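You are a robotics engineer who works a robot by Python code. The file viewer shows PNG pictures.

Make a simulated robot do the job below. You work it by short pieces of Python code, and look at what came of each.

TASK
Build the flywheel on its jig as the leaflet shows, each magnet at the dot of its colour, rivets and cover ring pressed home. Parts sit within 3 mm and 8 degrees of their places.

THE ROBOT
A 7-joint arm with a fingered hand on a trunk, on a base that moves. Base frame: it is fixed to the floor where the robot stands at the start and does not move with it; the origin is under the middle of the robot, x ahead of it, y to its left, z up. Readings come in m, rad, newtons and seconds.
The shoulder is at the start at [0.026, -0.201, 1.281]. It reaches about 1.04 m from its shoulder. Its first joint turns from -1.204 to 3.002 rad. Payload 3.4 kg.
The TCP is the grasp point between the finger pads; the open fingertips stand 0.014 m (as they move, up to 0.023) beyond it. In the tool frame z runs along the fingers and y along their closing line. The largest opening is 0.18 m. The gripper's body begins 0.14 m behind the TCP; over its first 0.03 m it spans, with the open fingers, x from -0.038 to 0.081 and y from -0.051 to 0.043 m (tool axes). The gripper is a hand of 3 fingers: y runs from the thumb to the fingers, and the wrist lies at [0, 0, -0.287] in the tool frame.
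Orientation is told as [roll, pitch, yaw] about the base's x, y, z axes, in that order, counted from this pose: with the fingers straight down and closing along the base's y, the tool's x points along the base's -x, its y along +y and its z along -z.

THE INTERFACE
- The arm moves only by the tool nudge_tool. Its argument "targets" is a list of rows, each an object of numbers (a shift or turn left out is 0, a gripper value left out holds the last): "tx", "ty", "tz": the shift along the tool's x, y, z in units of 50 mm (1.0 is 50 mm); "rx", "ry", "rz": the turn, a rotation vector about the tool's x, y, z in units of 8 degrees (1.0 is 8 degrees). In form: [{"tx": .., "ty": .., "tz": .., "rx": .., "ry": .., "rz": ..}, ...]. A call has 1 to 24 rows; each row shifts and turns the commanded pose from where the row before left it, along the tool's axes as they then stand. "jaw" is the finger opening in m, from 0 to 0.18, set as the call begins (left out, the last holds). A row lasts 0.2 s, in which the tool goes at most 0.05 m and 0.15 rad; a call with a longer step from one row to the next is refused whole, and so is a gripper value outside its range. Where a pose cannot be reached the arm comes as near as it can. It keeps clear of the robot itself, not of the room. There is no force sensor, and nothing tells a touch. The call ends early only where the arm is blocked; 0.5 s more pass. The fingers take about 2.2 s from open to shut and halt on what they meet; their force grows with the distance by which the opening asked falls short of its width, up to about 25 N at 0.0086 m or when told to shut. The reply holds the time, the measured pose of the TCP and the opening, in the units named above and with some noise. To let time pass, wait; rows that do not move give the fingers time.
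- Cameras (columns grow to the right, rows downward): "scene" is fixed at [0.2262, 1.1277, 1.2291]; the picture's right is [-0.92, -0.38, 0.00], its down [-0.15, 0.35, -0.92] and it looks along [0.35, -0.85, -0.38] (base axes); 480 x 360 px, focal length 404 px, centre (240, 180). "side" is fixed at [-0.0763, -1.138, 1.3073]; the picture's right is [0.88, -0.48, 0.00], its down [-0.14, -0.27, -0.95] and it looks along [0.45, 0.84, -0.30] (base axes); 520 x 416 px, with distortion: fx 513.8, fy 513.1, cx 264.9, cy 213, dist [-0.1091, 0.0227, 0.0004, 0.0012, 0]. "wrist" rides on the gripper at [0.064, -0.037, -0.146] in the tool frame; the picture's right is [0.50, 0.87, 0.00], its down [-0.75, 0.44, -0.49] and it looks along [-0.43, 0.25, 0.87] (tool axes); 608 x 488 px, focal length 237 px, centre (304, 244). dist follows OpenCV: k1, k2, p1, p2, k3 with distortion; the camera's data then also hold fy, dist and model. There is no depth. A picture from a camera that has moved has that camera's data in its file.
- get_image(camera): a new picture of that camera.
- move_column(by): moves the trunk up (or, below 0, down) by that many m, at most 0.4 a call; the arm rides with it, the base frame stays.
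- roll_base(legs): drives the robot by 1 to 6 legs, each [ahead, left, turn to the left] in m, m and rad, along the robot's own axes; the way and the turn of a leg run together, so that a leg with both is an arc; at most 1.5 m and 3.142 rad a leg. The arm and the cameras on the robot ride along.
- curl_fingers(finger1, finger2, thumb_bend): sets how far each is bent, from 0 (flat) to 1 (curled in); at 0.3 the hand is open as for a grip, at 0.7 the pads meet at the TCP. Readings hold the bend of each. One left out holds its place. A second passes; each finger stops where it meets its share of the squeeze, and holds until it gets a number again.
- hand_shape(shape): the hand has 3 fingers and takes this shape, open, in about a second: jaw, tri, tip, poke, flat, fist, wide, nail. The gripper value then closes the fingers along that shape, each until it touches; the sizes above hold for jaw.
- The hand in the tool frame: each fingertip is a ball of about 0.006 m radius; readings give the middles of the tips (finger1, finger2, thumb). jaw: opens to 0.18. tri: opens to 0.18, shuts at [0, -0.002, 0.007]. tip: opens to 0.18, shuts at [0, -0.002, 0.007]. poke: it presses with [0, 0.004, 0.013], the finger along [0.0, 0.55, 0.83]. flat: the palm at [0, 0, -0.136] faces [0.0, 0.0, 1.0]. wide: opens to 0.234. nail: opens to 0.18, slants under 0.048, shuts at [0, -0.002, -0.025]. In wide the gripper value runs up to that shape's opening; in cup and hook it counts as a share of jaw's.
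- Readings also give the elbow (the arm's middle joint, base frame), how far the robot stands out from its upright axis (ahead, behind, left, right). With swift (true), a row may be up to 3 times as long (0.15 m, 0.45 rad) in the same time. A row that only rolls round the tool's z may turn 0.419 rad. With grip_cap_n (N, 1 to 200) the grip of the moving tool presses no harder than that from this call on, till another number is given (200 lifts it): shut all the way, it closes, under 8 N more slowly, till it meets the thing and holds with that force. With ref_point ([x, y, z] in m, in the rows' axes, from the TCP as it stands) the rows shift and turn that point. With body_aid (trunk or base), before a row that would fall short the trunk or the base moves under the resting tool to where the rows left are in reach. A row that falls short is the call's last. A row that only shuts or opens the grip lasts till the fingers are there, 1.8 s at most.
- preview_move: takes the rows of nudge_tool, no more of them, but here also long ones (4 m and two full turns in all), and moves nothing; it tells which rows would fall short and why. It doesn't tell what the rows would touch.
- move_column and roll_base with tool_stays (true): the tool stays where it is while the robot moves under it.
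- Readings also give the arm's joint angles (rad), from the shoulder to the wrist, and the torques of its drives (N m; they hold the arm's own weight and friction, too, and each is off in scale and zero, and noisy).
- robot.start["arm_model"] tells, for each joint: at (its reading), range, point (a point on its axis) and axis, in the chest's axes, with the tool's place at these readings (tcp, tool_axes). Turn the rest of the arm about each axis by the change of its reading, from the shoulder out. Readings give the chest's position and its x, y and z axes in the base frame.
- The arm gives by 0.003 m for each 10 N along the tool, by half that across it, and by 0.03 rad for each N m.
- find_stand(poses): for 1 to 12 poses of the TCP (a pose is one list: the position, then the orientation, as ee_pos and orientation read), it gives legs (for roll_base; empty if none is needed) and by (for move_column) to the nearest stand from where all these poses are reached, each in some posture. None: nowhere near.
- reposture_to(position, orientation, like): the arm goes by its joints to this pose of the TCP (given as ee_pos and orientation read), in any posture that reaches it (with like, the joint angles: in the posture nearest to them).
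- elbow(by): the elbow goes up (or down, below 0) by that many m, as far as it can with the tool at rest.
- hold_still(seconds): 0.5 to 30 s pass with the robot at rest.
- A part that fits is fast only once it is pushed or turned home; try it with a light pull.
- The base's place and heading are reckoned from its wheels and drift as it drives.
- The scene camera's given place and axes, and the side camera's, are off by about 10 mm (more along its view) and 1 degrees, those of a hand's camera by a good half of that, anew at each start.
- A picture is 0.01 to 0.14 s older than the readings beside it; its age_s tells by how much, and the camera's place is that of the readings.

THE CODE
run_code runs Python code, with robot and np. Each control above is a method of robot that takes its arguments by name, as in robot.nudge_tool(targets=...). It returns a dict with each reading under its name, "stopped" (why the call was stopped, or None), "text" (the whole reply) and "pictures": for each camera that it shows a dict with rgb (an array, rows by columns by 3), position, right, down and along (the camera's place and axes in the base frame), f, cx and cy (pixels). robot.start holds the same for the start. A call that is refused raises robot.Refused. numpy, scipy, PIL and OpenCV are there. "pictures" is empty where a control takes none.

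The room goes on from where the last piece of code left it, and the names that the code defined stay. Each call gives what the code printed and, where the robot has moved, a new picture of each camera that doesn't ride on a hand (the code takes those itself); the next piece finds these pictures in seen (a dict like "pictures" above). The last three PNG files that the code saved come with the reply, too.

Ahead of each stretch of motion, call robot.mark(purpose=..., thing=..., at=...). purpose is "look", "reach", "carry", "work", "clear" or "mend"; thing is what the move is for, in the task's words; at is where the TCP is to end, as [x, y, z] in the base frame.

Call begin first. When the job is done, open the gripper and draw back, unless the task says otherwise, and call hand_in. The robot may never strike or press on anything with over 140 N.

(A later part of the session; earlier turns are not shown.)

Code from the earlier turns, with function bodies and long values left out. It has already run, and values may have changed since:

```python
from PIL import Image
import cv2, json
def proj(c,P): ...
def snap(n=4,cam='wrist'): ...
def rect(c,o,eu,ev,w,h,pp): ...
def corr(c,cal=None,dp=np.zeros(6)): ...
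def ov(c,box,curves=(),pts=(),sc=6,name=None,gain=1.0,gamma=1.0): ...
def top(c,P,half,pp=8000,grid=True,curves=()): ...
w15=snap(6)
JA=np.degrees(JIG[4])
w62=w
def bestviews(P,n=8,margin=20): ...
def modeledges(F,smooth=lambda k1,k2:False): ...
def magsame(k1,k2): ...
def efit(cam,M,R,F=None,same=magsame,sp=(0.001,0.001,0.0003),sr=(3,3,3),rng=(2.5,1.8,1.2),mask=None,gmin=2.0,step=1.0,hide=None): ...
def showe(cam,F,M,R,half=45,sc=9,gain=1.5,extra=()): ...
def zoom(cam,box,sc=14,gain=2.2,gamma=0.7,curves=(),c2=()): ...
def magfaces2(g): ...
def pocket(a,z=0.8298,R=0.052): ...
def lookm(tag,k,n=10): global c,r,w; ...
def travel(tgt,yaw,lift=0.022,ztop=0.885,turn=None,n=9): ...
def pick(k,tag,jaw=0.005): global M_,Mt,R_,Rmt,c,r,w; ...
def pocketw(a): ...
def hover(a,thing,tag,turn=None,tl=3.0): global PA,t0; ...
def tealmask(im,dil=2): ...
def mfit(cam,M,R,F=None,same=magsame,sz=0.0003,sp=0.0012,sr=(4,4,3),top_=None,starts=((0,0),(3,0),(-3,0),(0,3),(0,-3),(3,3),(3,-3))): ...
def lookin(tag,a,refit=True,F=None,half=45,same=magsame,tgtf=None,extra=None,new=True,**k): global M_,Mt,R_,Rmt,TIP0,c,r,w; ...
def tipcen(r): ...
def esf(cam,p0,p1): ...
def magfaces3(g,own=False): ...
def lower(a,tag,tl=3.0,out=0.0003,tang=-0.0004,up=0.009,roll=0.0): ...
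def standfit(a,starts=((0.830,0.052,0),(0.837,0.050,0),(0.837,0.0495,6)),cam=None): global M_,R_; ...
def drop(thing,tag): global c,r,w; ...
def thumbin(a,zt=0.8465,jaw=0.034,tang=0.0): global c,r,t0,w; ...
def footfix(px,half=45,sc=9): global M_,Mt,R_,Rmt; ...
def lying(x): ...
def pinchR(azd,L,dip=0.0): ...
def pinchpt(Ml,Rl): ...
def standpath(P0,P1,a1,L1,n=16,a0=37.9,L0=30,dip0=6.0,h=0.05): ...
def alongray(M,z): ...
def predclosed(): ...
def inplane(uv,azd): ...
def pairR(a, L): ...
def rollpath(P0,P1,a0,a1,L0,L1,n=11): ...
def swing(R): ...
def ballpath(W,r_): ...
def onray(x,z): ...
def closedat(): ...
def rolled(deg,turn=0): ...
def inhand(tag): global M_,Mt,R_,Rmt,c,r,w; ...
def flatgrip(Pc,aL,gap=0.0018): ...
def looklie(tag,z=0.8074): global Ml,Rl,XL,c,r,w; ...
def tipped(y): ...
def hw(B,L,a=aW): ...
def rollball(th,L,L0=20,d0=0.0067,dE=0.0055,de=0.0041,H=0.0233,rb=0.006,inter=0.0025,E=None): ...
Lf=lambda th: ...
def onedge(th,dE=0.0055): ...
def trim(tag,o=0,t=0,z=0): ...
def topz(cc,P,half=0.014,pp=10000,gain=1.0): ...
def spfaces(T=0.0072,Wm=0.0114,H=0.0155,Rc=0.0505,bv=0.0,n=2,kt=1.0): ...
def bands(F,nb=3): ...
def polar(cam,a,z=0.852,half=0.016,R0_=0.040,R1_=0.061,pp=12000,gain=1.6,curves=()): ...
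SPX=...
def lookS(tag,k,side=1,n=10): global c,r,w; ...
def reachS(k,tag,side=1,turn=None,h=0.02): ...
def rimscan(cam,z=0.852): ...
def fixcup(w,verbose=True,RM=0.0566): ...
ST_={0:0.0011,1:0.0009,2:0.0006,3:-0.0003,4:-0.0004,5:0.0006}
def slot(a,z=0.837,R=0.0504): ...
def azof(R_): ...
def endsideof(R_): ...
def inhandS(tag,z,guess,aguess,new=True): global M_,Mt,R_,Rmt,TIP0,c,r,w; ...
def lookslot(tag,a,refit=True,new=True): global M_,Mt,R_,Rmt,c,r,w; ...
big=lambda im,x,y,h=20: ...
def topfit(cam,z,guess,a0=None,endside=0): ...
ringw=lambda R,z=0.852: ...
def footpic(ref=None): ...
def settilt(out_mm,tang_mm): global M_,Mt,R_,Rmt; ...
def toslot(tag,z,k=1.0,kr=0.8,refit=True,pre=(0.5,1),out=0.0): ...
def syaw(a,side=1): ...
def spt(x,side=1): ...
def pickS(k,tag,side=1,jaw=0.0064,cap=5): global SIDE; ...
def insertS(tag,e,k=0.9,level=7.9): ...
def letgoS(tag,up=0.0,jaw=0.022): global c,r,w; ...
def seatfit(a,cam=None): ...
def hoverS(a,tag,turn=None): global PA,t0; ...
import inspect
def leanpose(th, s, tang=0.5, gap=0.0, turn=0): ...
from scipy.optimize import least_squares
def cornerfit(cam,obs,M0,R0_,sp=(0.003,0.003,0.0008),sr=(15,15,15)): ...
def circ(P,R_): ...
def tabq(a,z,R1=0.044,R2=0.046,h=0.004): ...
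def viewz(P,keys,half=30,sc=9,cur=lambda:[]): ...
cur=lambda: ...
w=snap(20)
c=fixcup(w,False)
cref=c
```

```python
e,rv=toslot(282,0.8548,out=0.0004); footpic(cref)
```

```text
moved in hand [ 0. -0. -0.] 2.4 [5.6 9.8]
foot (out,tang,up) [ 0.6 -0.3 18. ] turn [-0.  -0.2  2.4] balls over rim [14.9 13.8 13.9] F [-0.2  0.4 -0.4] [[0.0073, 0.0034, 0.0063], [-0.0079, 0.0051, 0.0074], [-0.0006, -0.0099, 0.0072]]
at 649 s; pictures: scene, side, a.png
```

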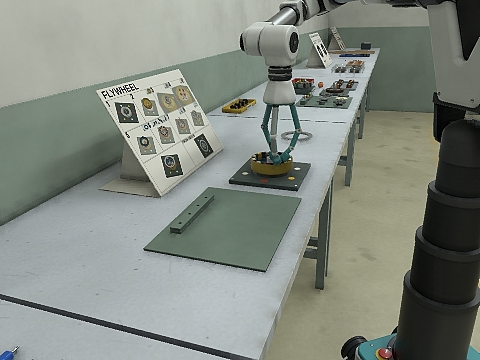

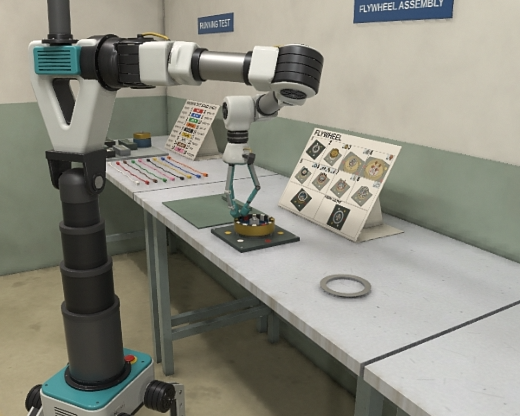

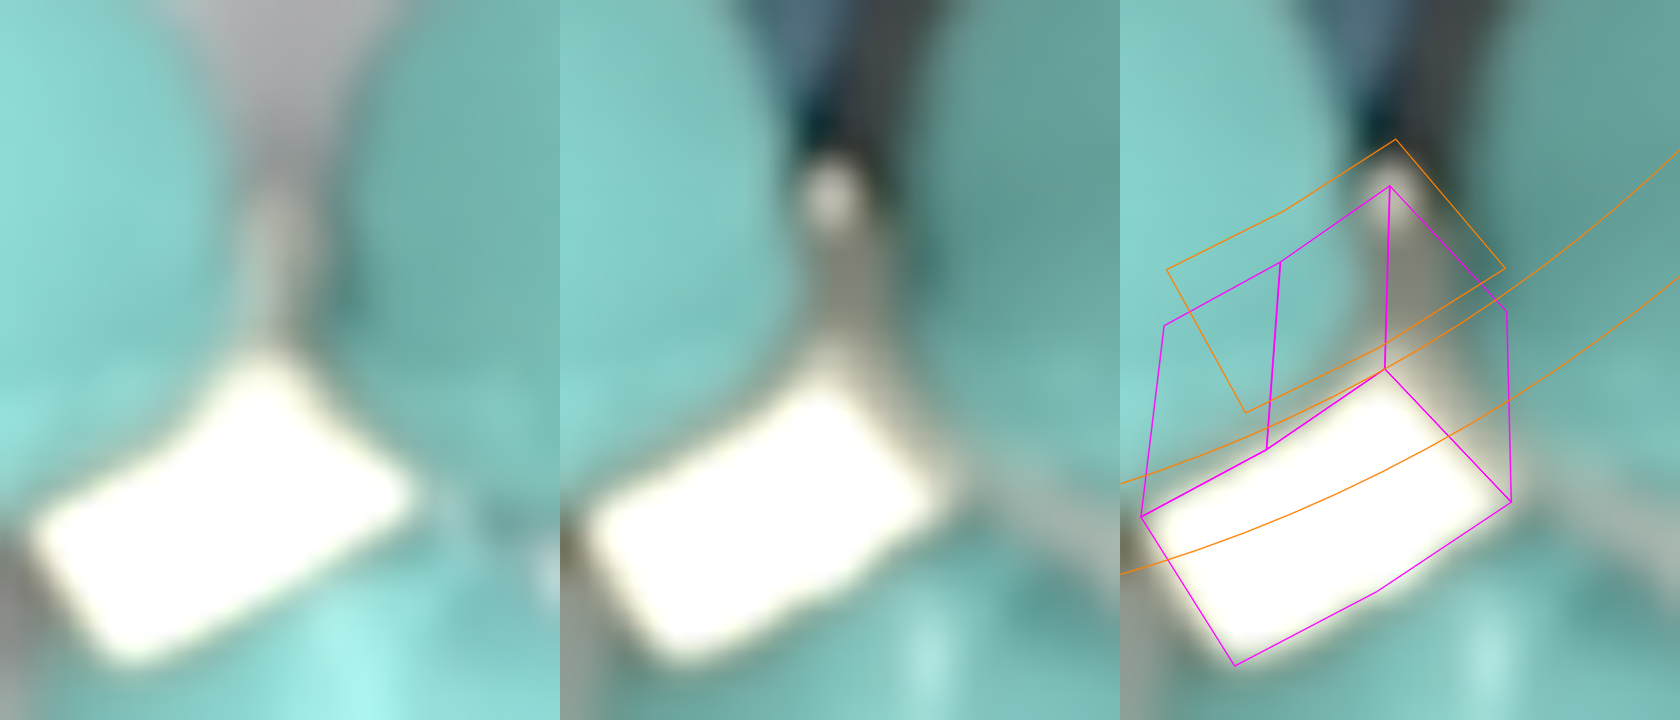

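```python
e2=e.copy();e2[0]-=0.0004
e,rv=insertS(283,e2,k=0.8);footpic(cref)
```

```text
foot (out,tang,up) [ 1.1 -0.4 11.2] turn [ 0.1 -0.1  2.4] balls over rim [8.1 7.  7.2] F [ 0.6  0.1 -2.1] [[0.0073, 0.0034, 0.0063], [-0.0079, 0.0051, 0.0074], [-0.0006, -0.0099, 0.0072]]
at 650 s; pictures: scene, side, a.png
```

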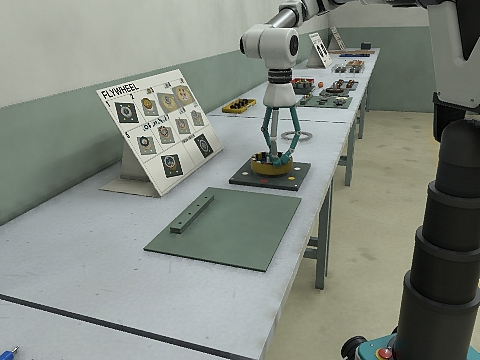

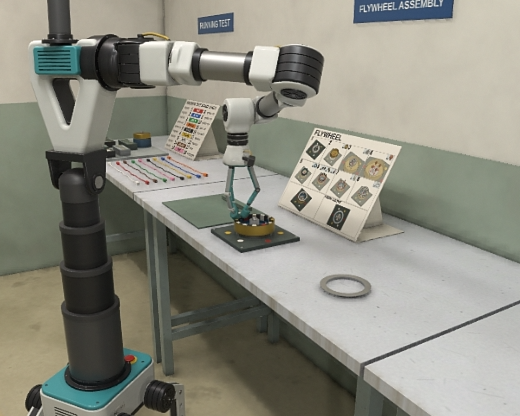

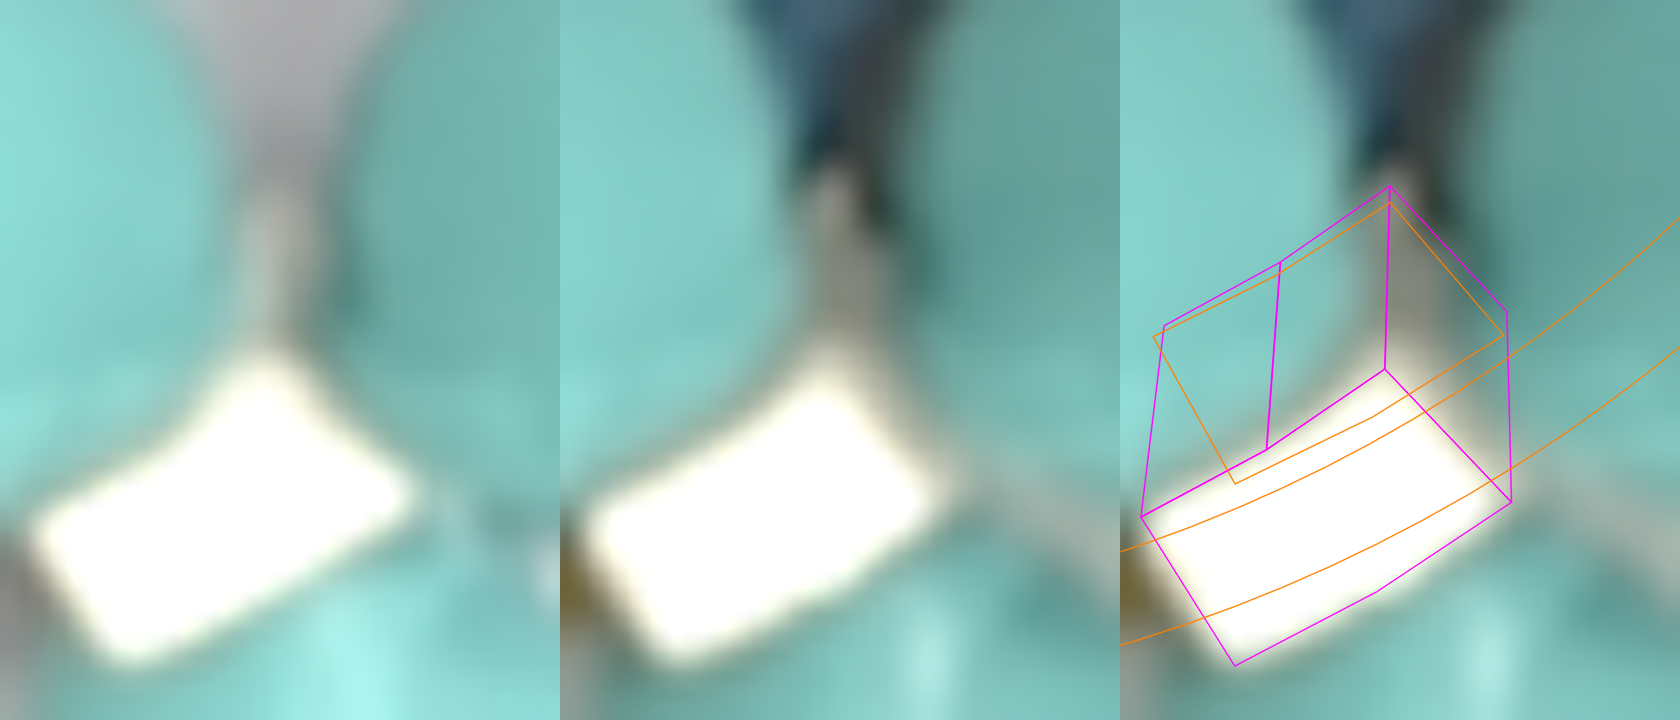

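```python
letgoS(284)
Image.fromarray(np.hstack([polar(c,JA+60*k,z=0.8533,half=0.0125,gain=1.2) for k in range(6)])).save('b.png')
Image.fromarray(np.asarray(w['rgb']).astype(np.uint8)).resize((1216,976),Image.BICUBIC).save('c.png')
```

```text
t 651.2 pos [0.5248 0.1518 0.8678] err mm [0.3 0.6 0.4] rot err deg [0.26 0.02 0.13] w 0.0202 q [ 1.59  1.62 -2.    2.29 -1.87  1.25  1.92] stopped None
tips [[0.015, 0.0091, 0.0073], [-0.0157, 0.0097, 0.0081], [0.0004, -0.0171, 0.0084]] [0.65, 0.65, 0.66]
[-0.1  0.1 -0.1] [6.4 5.5 5.4]
at 654 s; pictures: scene, side, a.png, b.png, c.png
```

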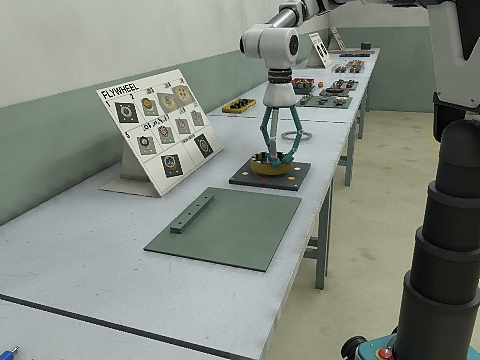

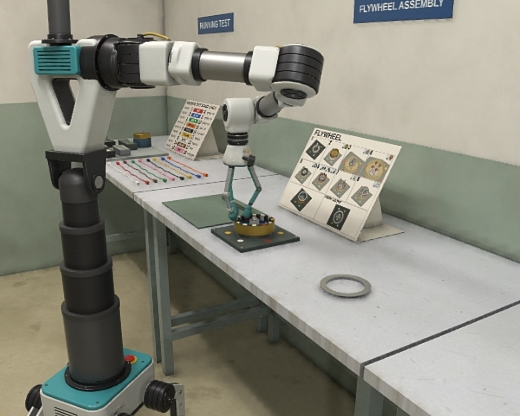

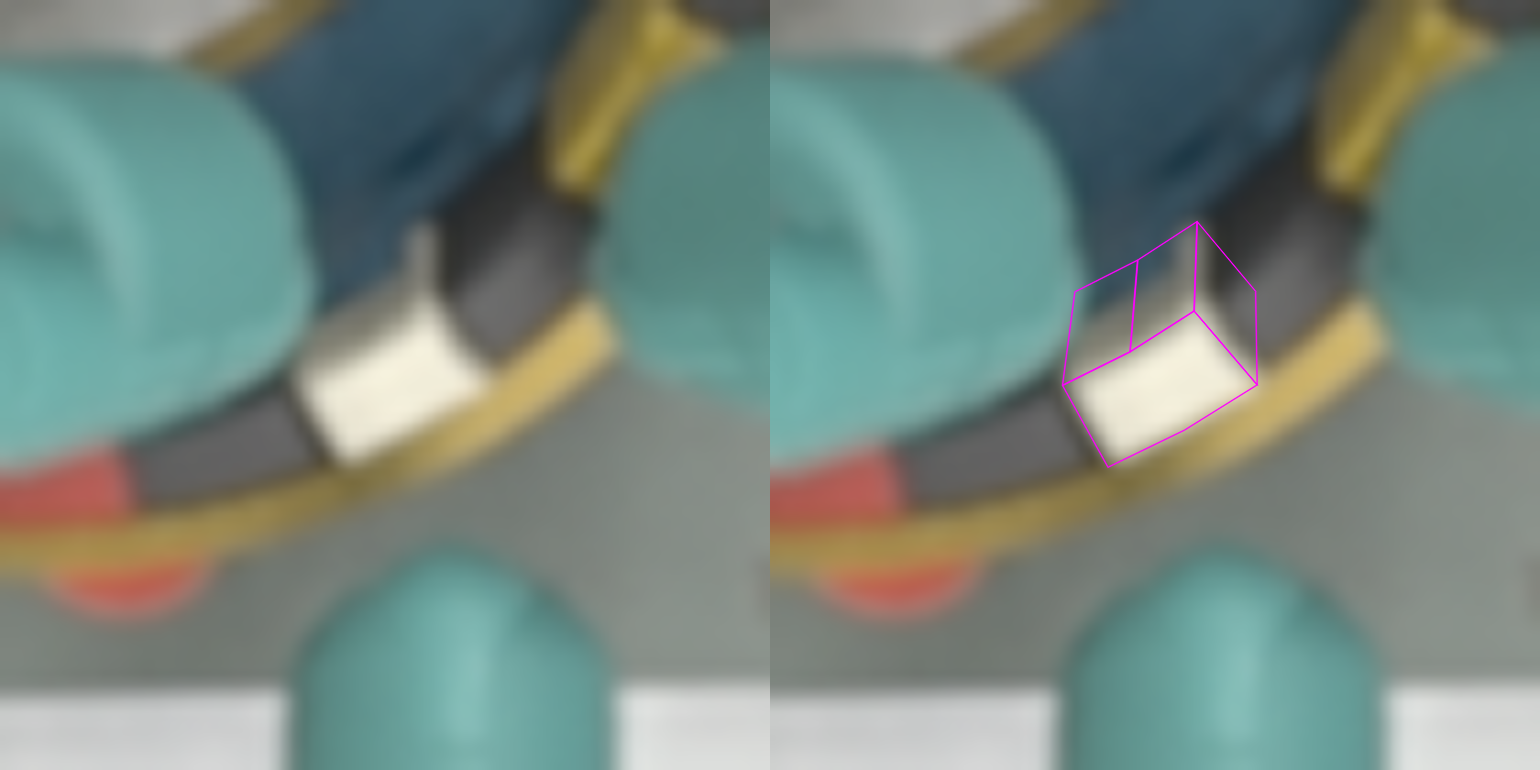

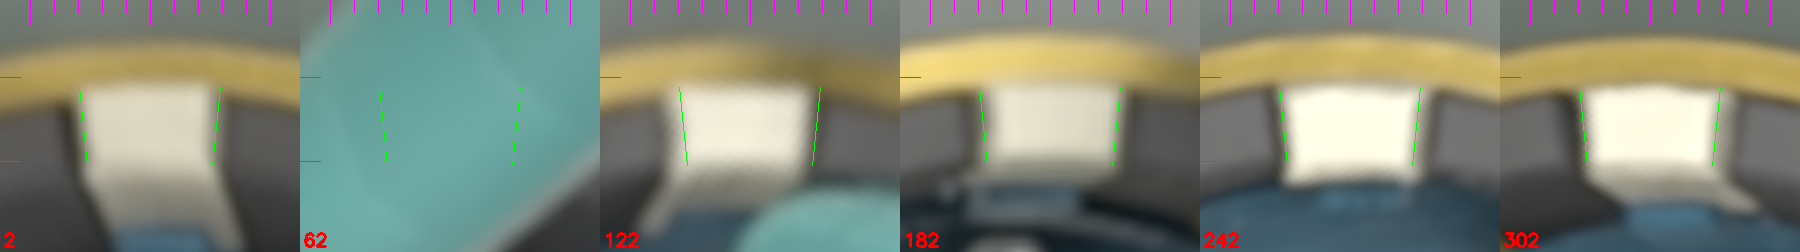

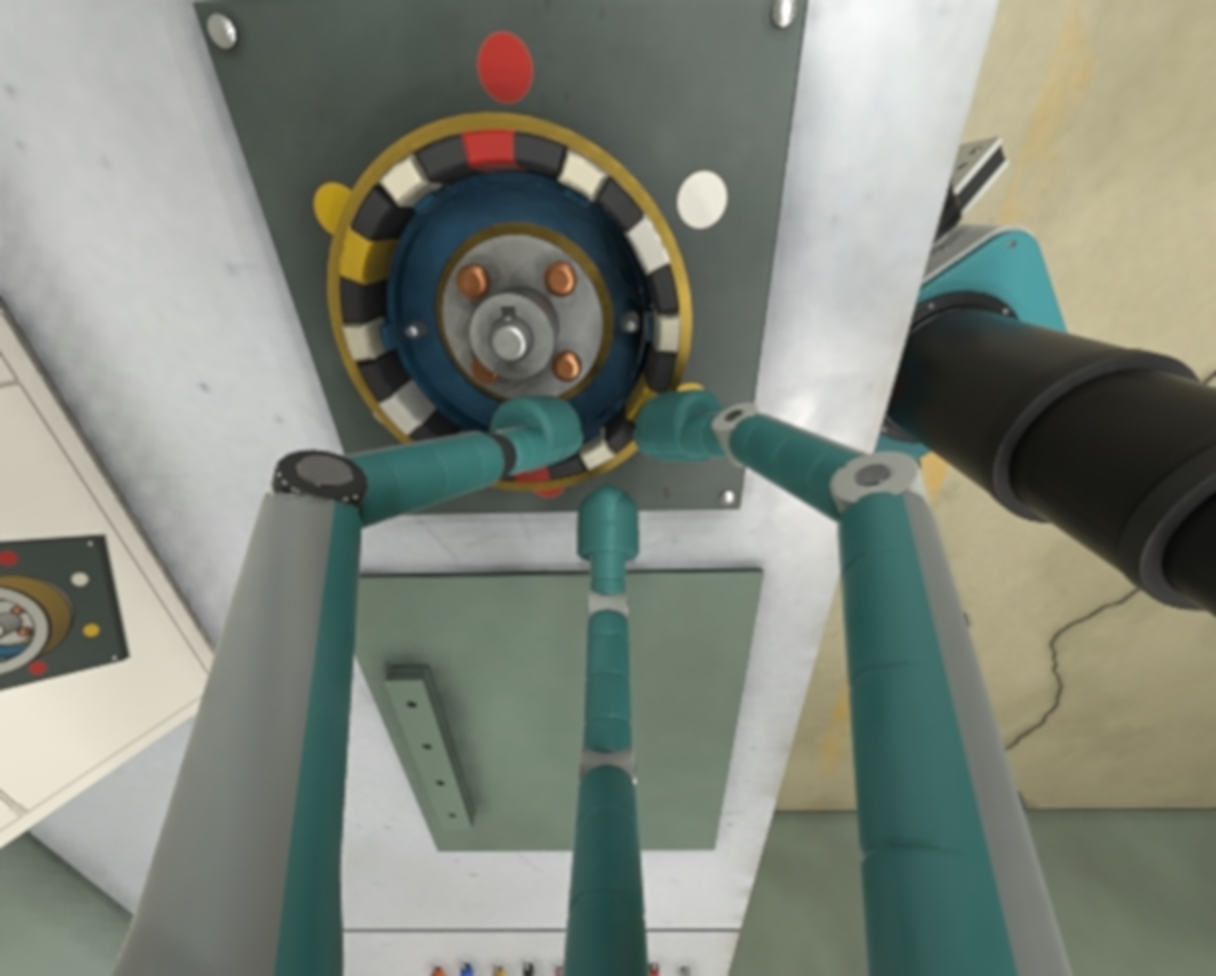

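```python
RING=np.array([0.587,-0.285,0.805])
print(bestviews(RING,n=20,margin=5))
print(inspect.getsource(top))
# leaflet plane views
Lc=np.array([0.80,0.05,0.845])
print(bestviews(Lc,n=25,margin=40))
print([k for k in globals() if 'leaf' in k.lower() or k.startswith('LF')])
```

```text
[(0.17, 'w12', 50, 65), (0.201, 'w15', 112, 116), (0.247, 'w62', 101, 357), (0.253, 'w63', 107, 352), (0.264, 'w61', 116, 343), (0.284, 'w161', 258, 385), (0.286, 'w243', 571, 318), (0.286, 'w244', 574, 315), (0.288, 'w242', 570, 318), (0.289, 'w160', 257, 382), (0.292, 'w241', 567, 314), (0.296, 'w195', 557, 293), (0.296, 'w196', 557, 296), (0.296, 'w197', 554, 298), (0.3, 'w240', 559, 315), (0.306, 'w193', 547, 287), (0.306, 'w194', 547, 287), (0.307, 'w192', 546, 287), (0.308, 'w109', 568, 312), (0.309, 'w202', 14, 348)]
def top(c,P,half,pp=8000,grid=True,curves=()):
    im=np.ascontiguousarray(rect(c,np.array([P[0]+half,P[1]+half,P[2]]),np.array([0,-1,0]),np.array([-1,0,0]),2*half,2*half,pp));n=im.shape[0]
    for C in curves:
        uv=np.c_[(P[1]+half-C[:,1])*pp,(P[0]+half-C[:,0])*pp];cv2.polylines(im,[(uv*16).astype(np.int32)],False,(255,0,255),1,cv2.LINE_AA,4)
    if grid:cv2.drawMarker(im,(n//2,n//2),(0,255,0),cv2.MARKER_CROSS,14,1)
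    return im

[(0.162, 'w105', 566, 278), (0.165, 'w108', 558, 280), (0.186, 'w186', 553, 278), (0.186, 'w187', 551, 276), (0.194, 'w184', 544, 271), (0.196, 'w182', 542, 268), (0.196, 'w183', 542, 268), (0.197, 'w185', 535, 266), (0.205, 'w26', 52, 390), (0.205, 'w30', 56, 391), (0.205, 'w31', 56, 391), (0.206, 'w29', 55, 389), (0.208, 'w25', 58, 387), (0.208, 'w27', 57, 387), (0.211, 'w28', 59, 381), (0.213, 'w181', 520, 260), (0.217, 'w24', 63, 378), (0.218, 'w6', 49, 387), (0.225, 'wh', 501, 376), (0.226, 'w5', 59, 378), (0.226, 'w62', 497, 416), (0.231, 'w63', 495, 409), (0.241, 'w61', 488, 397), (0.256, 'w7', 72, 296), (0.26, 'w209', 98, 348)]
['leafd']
at 654 s; pictures: none, as the robot has not moved
```

```python
ims=[]
for k in ('w12','w15','w62','w161','w243','w54'):
    cc=corr(globals()[k]);im=top(cc,RING,0.08,3000).copy();cv2.putText(im,k,(5,20),0,0.7,(255,0,0),2);ims.append(im)
Image.fromarray(np.vstack([np.hstack(ims[:3]),np.hstack(ims[3:])])).save('a.png')
B0=np.array([0.775,-0.08,0.803]);up_=np.array([0.93-0.775,0,1.05-0.803]);Hh=np.linalg.norm(up_);up_/=Hh
ims=[]
for k in ('w105','w186','w26','w62'):
    cc=corr(globals()[k]);im=np.ascontiguousarray(rect(cc,B0+np.array([0,0.44,0])+up_*0.13,np.array([0,-1,0]),-up_,0.45,0.14,3000));cv2.putText(im,k,(5,20),0,0.7,(255,0,0),2);ims.append(im)
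Image.fromarray(np.vstack(ims)).save('b.png')
```

```text
at 654 s; pictures: a.png, b.png
```

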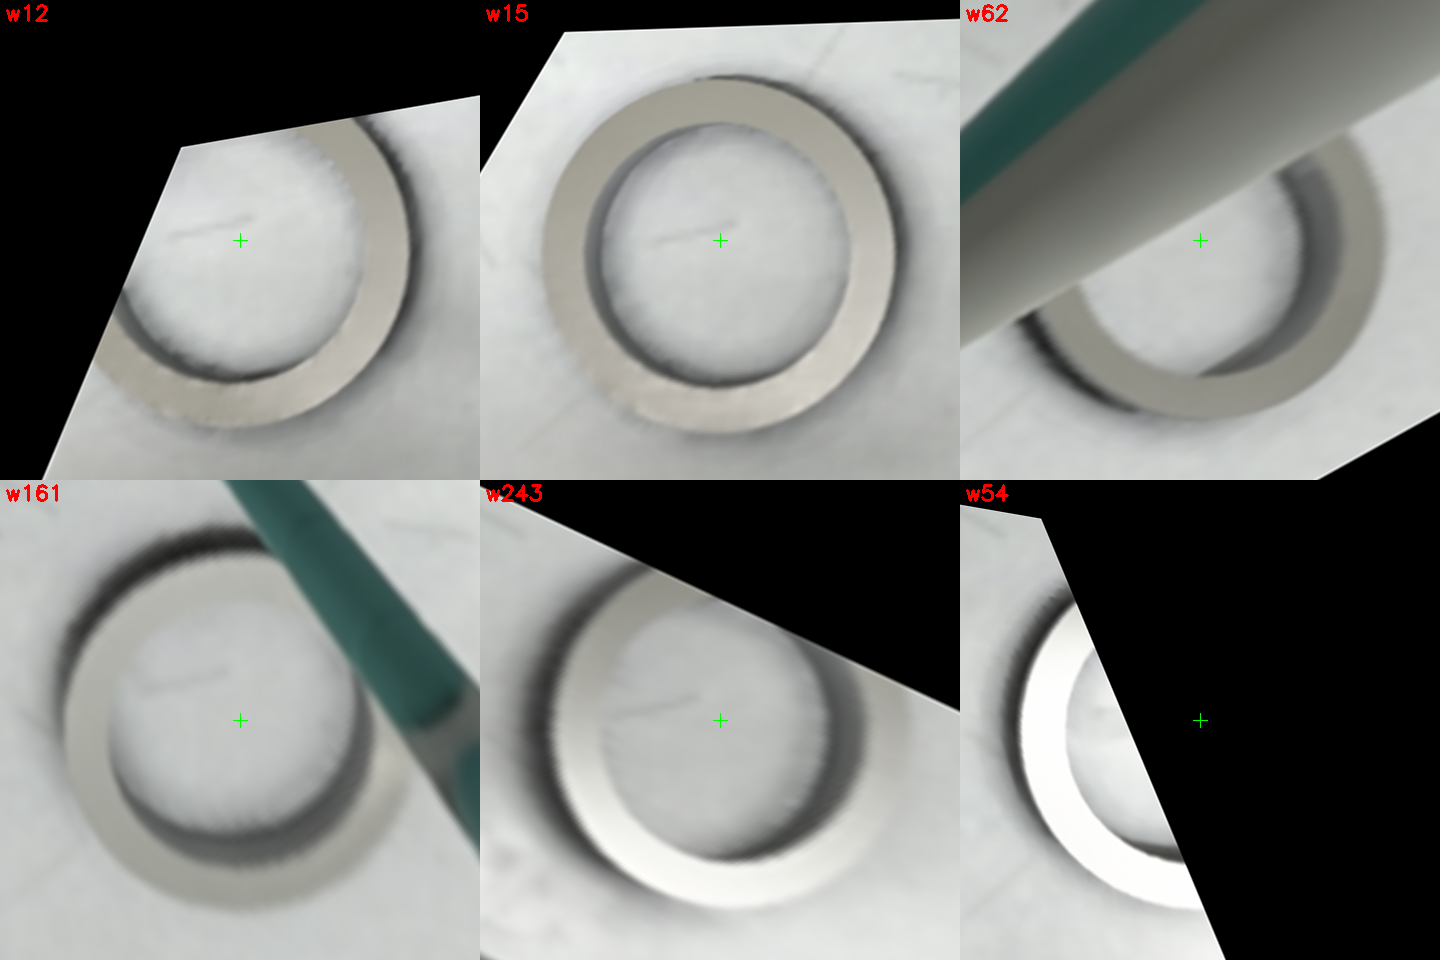

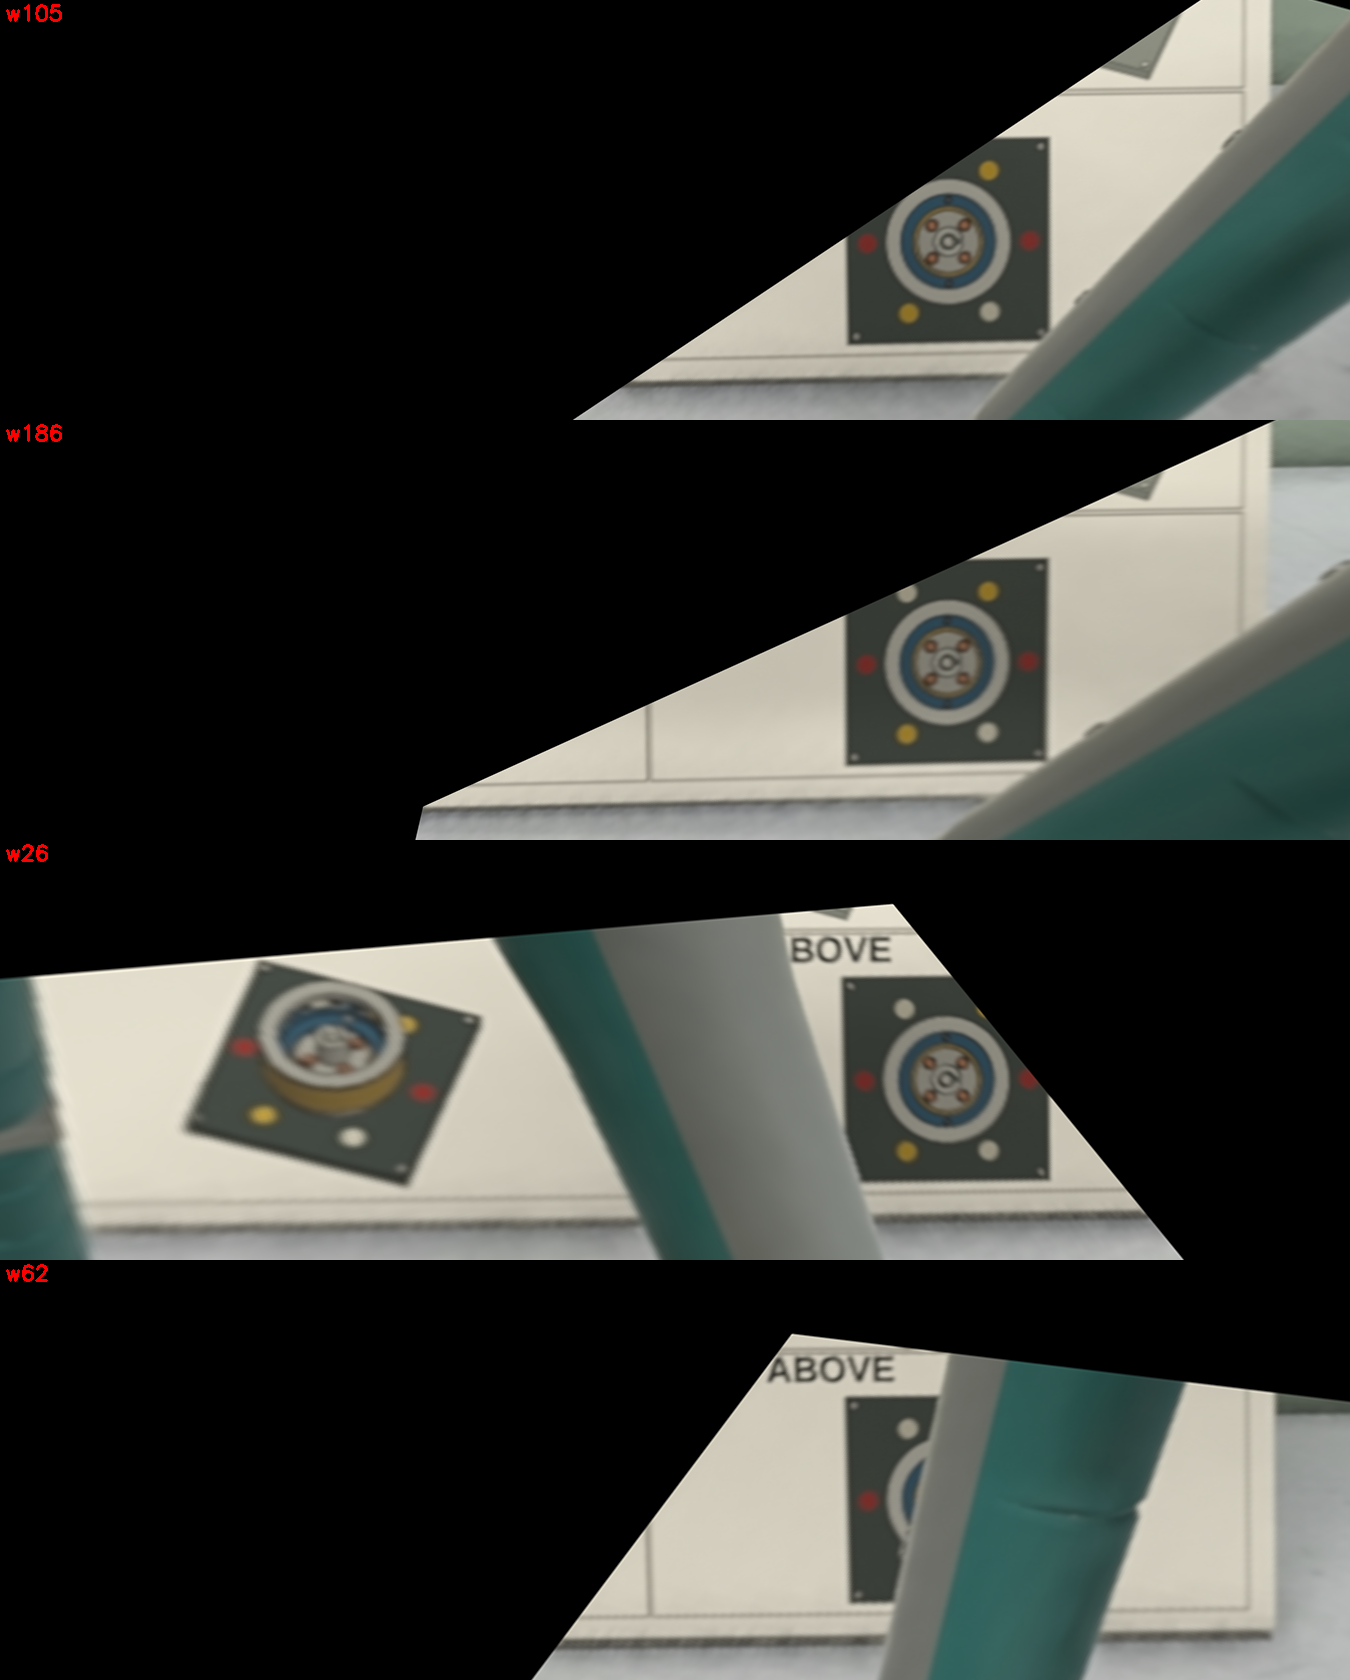

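```python
def zbox(cam,P,R_=0.066,W_=800,curves=(),gain=1.0,gamma=1.0):
    t=np.linspace(0,2*np.pi,40);uv=proj(cam,P+np.c_[np.cos(t),np.sin(t),0*t]*R_);H_,Wd=cam['rgb'].shape[:2]
    b=np.r_[np.maximum(uv.min(0)-6,0),np.minimum(uv.max(0)+6,[Wd,H_])].astype(int);sc=max(1,int(W_/max(b[2]-b[0],b[3]-b[1])))
    im=ov(cam,tuple(b),curves,sc=sc,gain=gain,gamma=gamma);out=np.zeros((W_,W_,3),np.uint8);out[:im.shape[0],:im.shape[1]]=im[:W_,:W_];return out
L=bestviews(RING,n=400,margin=5)
print([(k,d,round(float(np.degrees(np.arcsin((corr(globals()[k])['position']-RING)[2]/np.linalg.norm(corr(globals()[k])['position']-RING)))))) for d,k,u,v in L][:60])
v_side=snap(40,'side')
ims=[zbox(corr(w15),RING),zbox(corr(w62),RING),zbox(corr(w243),RING),zbox(v_side,RING)]
Image.fromarray(np.vstack([np.hstack(ims[:2]),np.hstack(ims[2:])])).save('a.png')
```

```text
[('w12', 0.17, 49), ('w15', 0.201, 54), ('w62', 0.247, 27), ('w63', 0.253, 27), ('w61', 0.264, 29), ('w161', 0.284, 29), ('w243', 0.286, 28), ('w244', 0.286, 28), ('w242', 0.288, 28), ('w160', 0.289, 30), ('w241', 0.292, 28), ('w195', 0.296, 25), ('w196', 0.296, 25), ('w197', 0.296, 25), ('w240', 0.3, 29), ('w193', 0.306, 27), ('w194', 0.306, 27), ('w192', 0.307, 27), ('w109', 0.308, 28), ('w202', 0.309, 23), ('w203', 0.309, 23), ('w204', 0.309, 23), ('w201', 0.315, 26), ('w159', 0.318, 35), ('w106', 0.321, 24), ('w107', 0.321, 24), ('w191', 0.322, 28), ('w53', 0.323, 17), ('w105', 0.325, 24), ('w108', 0.328, 24), ('w249', 0.333, 24), ('w51', 0.336, 16), ('w52', 0.336, 16), ('w151', 0.341, 24), ('w152', 0.341, 24), ('w153', 0.341, 24), ('w150', 0.343, 24), ('w252', 0.35, 22), ('w132', 0.352, 25), ('w251', 0.353, 22), ('w250', 0.354, 23), ('w149', 0.357, 26), ('w50', 0.364, 18), ('w166', 0.382, 24), ('w167', 0.382, 24), ('w165', 0.386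, 24), ('w169', 0.388, 14), ('w170', 0.388, 14), ('w164', 0.39, 25), ('w186', 0.392, 23), ('w163', 0.393, 25), ('w187', 0.393, 23), ('w156', 0.394, 21), ('w162', 0.397, 26), ('w133', 0.399, 32), ('w184', 0.4, 24), ('w155', 0.401, 22), ('w183', 0.402, 24), ('w182', 0.403, 24), ('w185', 0.403, 25)]
at 654 s; pictures: a.png
```

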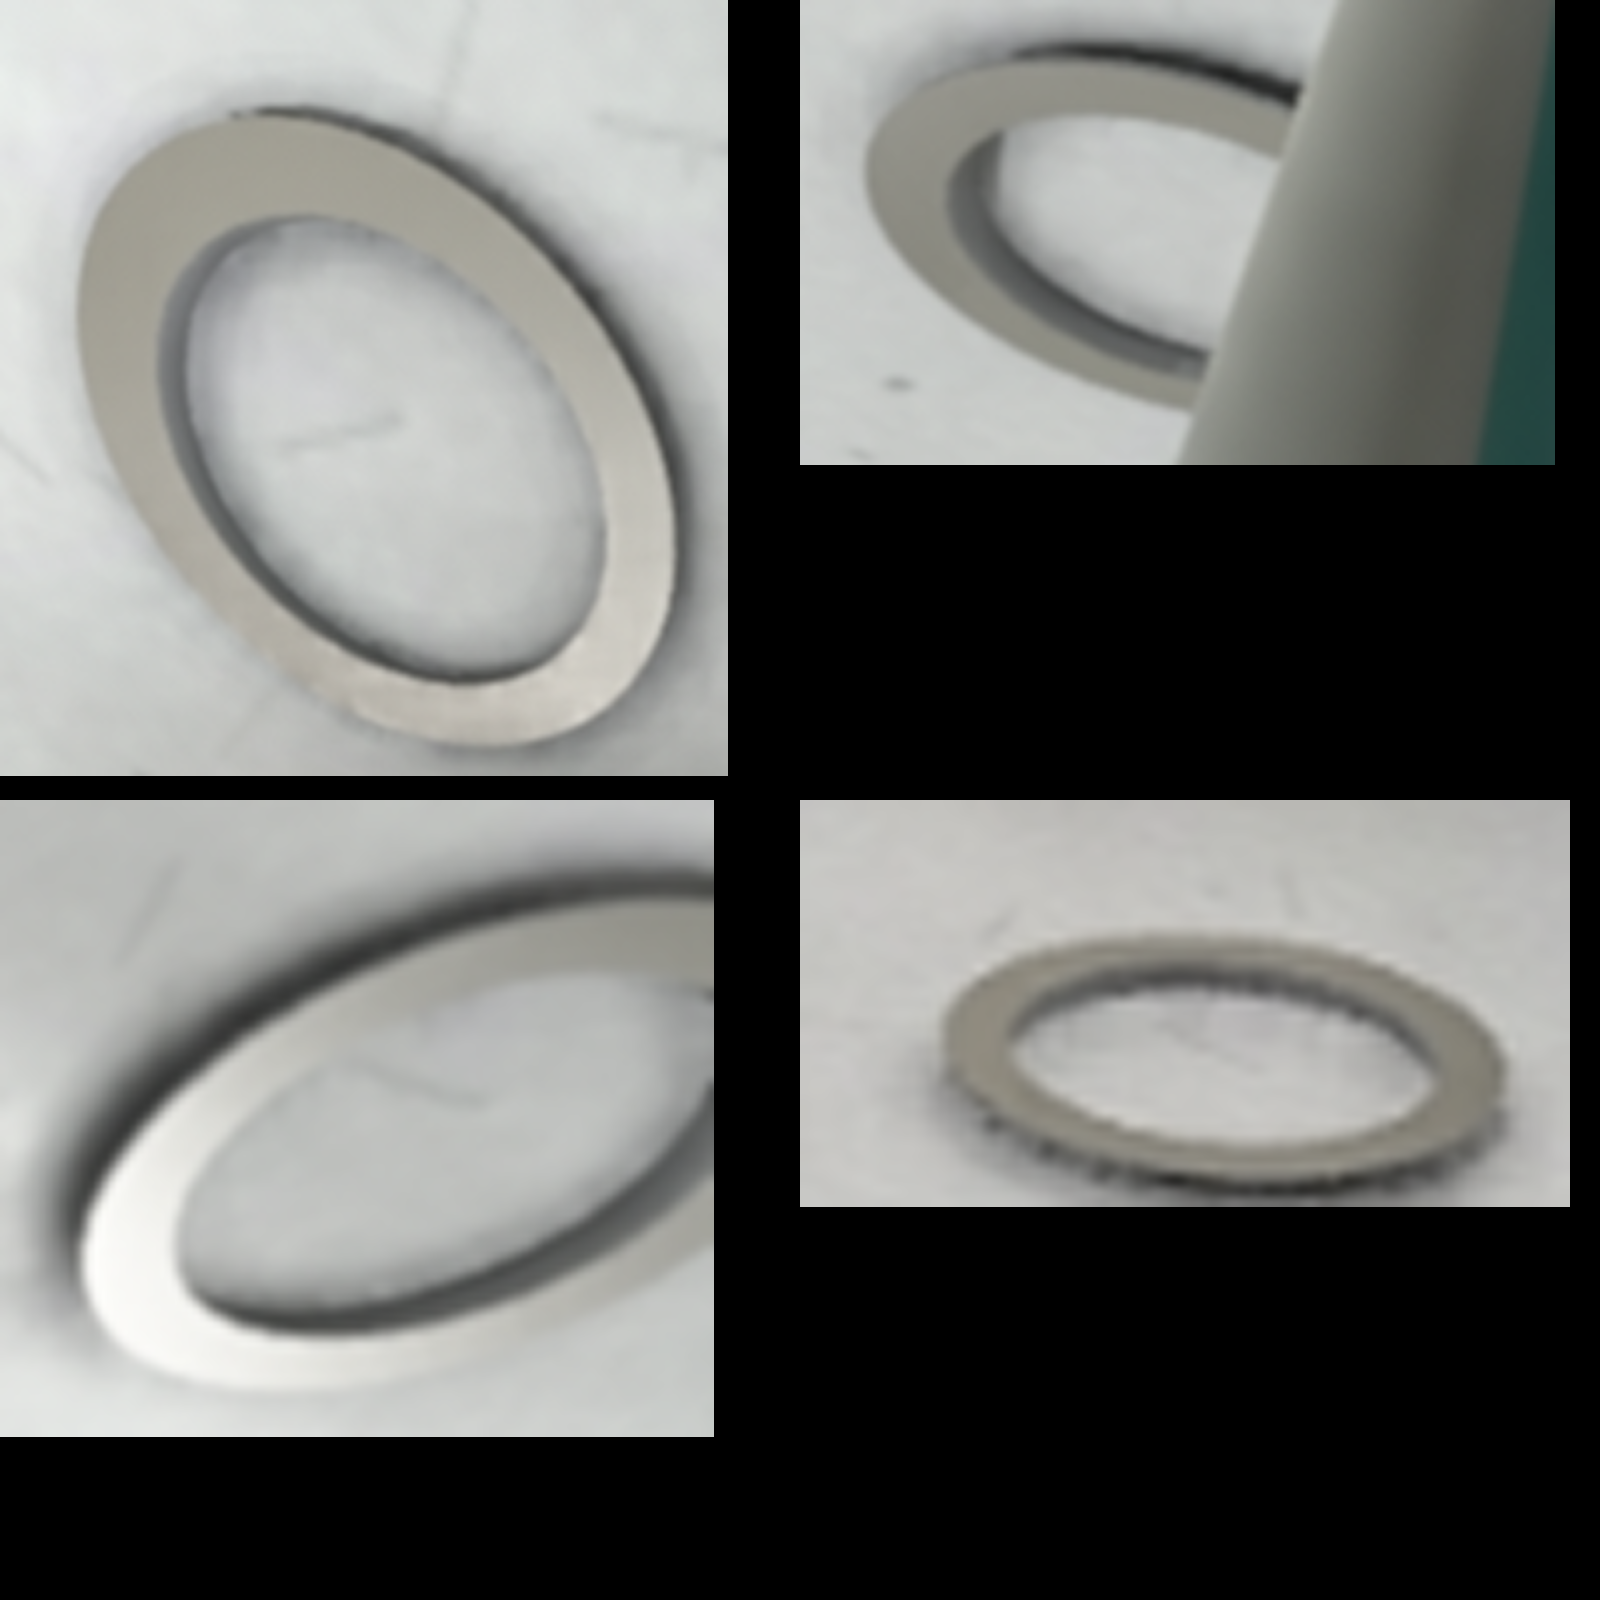

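```python
from scipy.ndimage import map_coordinates, gaussian_filter1d
def circ3(C,R_,z,t): return np.c_[C[0]+R_*np.cos(t),C[1]+R_*np.sin(t),z+0*t]
def unwrap(cam,C,z,r0=0.030,r1=0.075,pp=8000,n=720):
    t=np.linspace(0,2*np.pi,n,endpoint=False);rs=np.arange(r0,r1,1/pp)
    P=np.stack([circ3(C,R_,z,t) for R_ in rs]);uv=proj(cam,P.reshape(-1,3)).reshape(len(rs),n,2).astype(np.float32)
    return cv2.remap(np.asarray(cam['rgb'],np.float32),uv[...,0]-0.5,uv[...,1]-0.5,cv2.INTER_CUBIC),rs,t
ims=[]
for k in ('w53','w51','w169','w195','w161','w159','w109','w12','w202'):
    im=zbox(corr(globals()[k]),RING,W_=560,gain=1.1);cv2.putText(im,k,(5,20),0,0.7,(255,0,0),2);ims.append(im)
Image.fromarray(np.vstack([np.hstack(ims[i:i+3]) for i in (0,3,6)])).save('a.png')
```

```text
at 654 s; pictures: a.png
```

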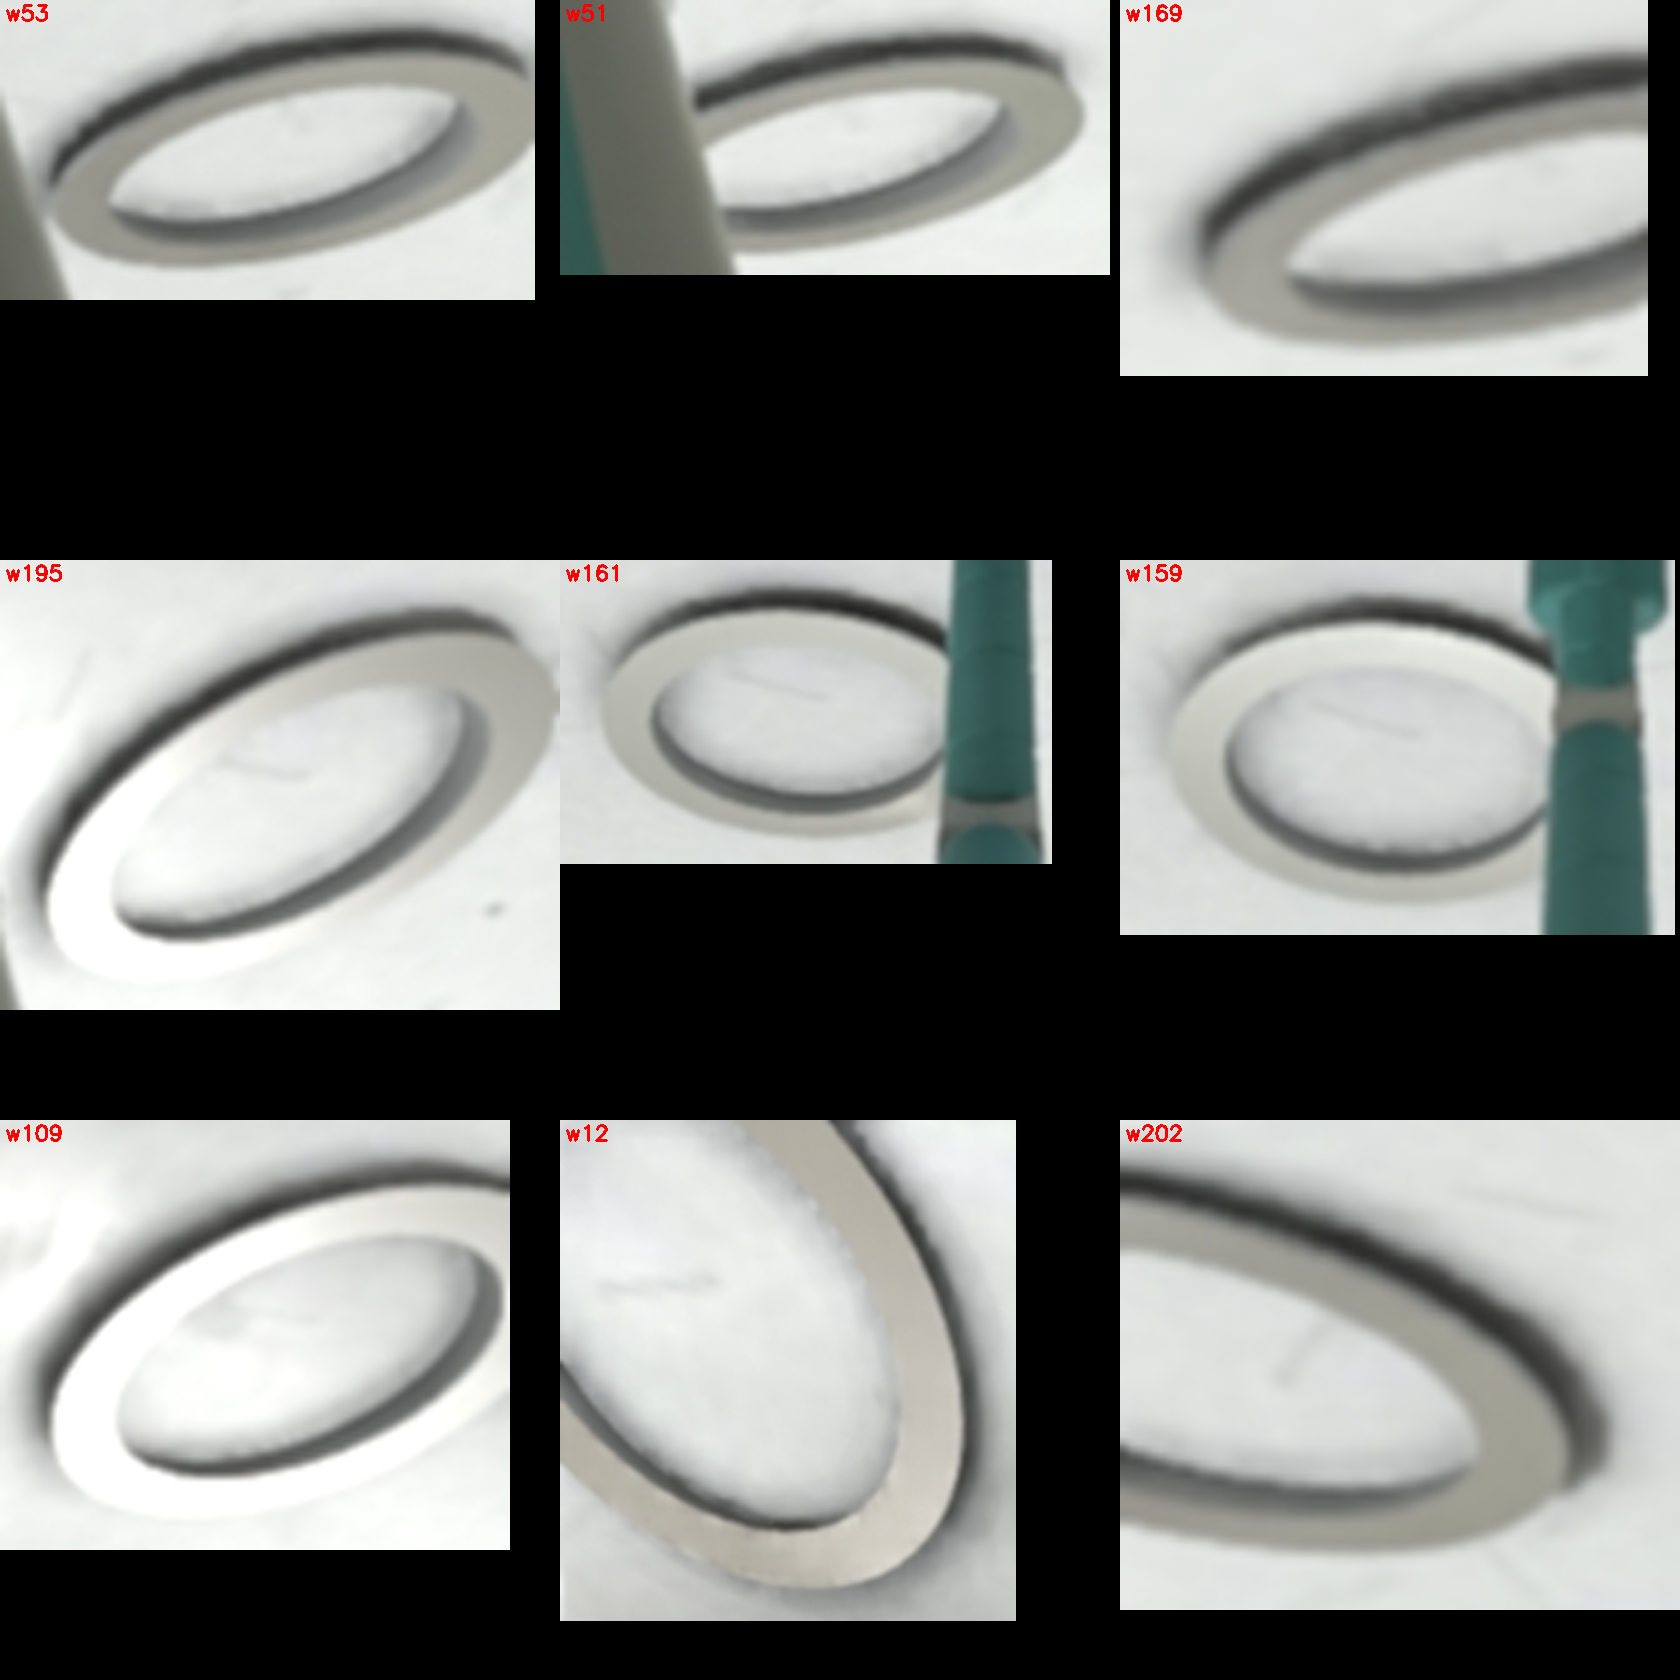

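```python
def edgepts(cam,C,R_,z,t,sgn,win=0.003,thr=6):
    # image points of the strongest brightness step (sign sgn going outward) across a circle
    g=np.asarray(cam['rgb'],np.float32).mean(2);out=[]
    for a in t:
        p0=proj(cam,circ3(C,R_,z,np.array([a])))[0];p1=proj(cam,circ3(C,R_,z,np.array([a+0.01])))[0];po=proj(cam,circ3(C,R_+0.001,z,np.array([a])))[0]
        tn=(p1-p0)/np.linalg.norm(p1-p0);n=np.array([tn[1],-tn[0]]);n*=np.sign(n@(po-p0));L_=max(2.0,abs(n@(po-p0))*win*1000)
        if not(6<p0[0]<g.shape[1]-6 and 6<p0[1]<g.shape[0]-6): continue
        s=np.arange(-L_-1,L_+1,0.1);q=p0+s[:,None]*n;v=map_coordinates(g,[q[:,1]-0.5,q[:,0]-0.5],order=3,mode='nearest');d=gaussian_filter1d(v,4,order=1)*10*sgn
        j=np.argmax(d[10:-10])+10
        if d[j]>thr and 10<j<len(s)-11: out.append((a,q[j],n))
    return out
def ringfit(cam,C,P0=(0.0585,0.044,0.0065,0.002),zb=0.8005,fixRo=False,skip=None):
    x=np.r_[C[0],C[1],P0];an=np.arctan2(*(cam['position']-np.r_[C[:2],0])[1::-1])
    near=an+np.radians(np.arange(-60,61,4));far=near+np.pi
    for it in range(4):
        defs=lambda x:[(x[2],zb+x[4],far,1),(x[2],zb+x[4]-x[5],near,-1),(x[3],zb+x[4],near,-1),(x[3],zb+x[4],far,1),(x[3],zb,far,-1)]
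        E_=[edgepts(cam,x[:2],*d,win=0.004 if it==0 else 0.002) for d in defs(x)]
        def f(x):
            return np.concatenate([[(proj(cam,circ3(x[:2],d[0],d[1],np.array([a])))[0]-q)@n for a,q,n in e] for d,e in zip(defs(x),E_)]+[(x[2:]-P0)/0.004])
        s=least_squares(f,x,loss='soft_l1',f_scale=0.2,x_scale=0.001);x=s.x
    return x,[len(e) for e in E_],np.median(np.abs(s.fun))
ims=[];tt=np.linspace(0,2*np.pi,100)
for k,C in (('w15',(0.582,-0.284)),('w53',(0.585,-0.286)),('w195',(0.585,-0.287)),('w161',(0.582,-0.284)),('w159',(0.582,-0.284)),('w51',(0.585,-0.286))):
    cc=corr(globals()[k]);x,ne,m=ringfit(cc,C);print(k,(x*1000).round(1),ne,round(m,2))
    im=zbox(cc,np.r_[x[:2],0.805],W_=560,curves=[circ3(x,x[2],0.8005+x[4],tt),circ3(x,x[2],0.8005+x[4]-x[5],tt),circ3(x,x[3],0.8005+x[4],tt),circ3(x,x[3],0.8005,tt)]);ims.append(im)
Image.fromarray(np.vstack([np.hstack(ims[i:i+3]) for i in (0,3)])).save('a.png')
```

```text
w15 [ 582.1 -284.2   57.1   42.8    6.6    6.6] [22, 31, 11, 31, 31] 0.22
w53 [ 583.7 -282.1   58.7   43.6    6.1    0.9] [27, 31, 31, 29, 31] 0.1
w195 [ 583.1 -282.4   58.3   43.7    6.2    0.6] [12, 31, 10, 31, 31] 0.1
w161 [ 585.2 -283.8   58.2   43.7    6.4    1.2] [28, 26, 0, 31, 31] 0.1
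w159 [ 584.  -284.7   58.3   43.5    6.5    1.8] [28, 26, 1, 31, 31] 0.1
w51 [ 584.  -287.7   59.5   44.5    6.3    1.1] [26, 21, 25, 27, 29] 0.1
at 654 s; pictures: a.png
```

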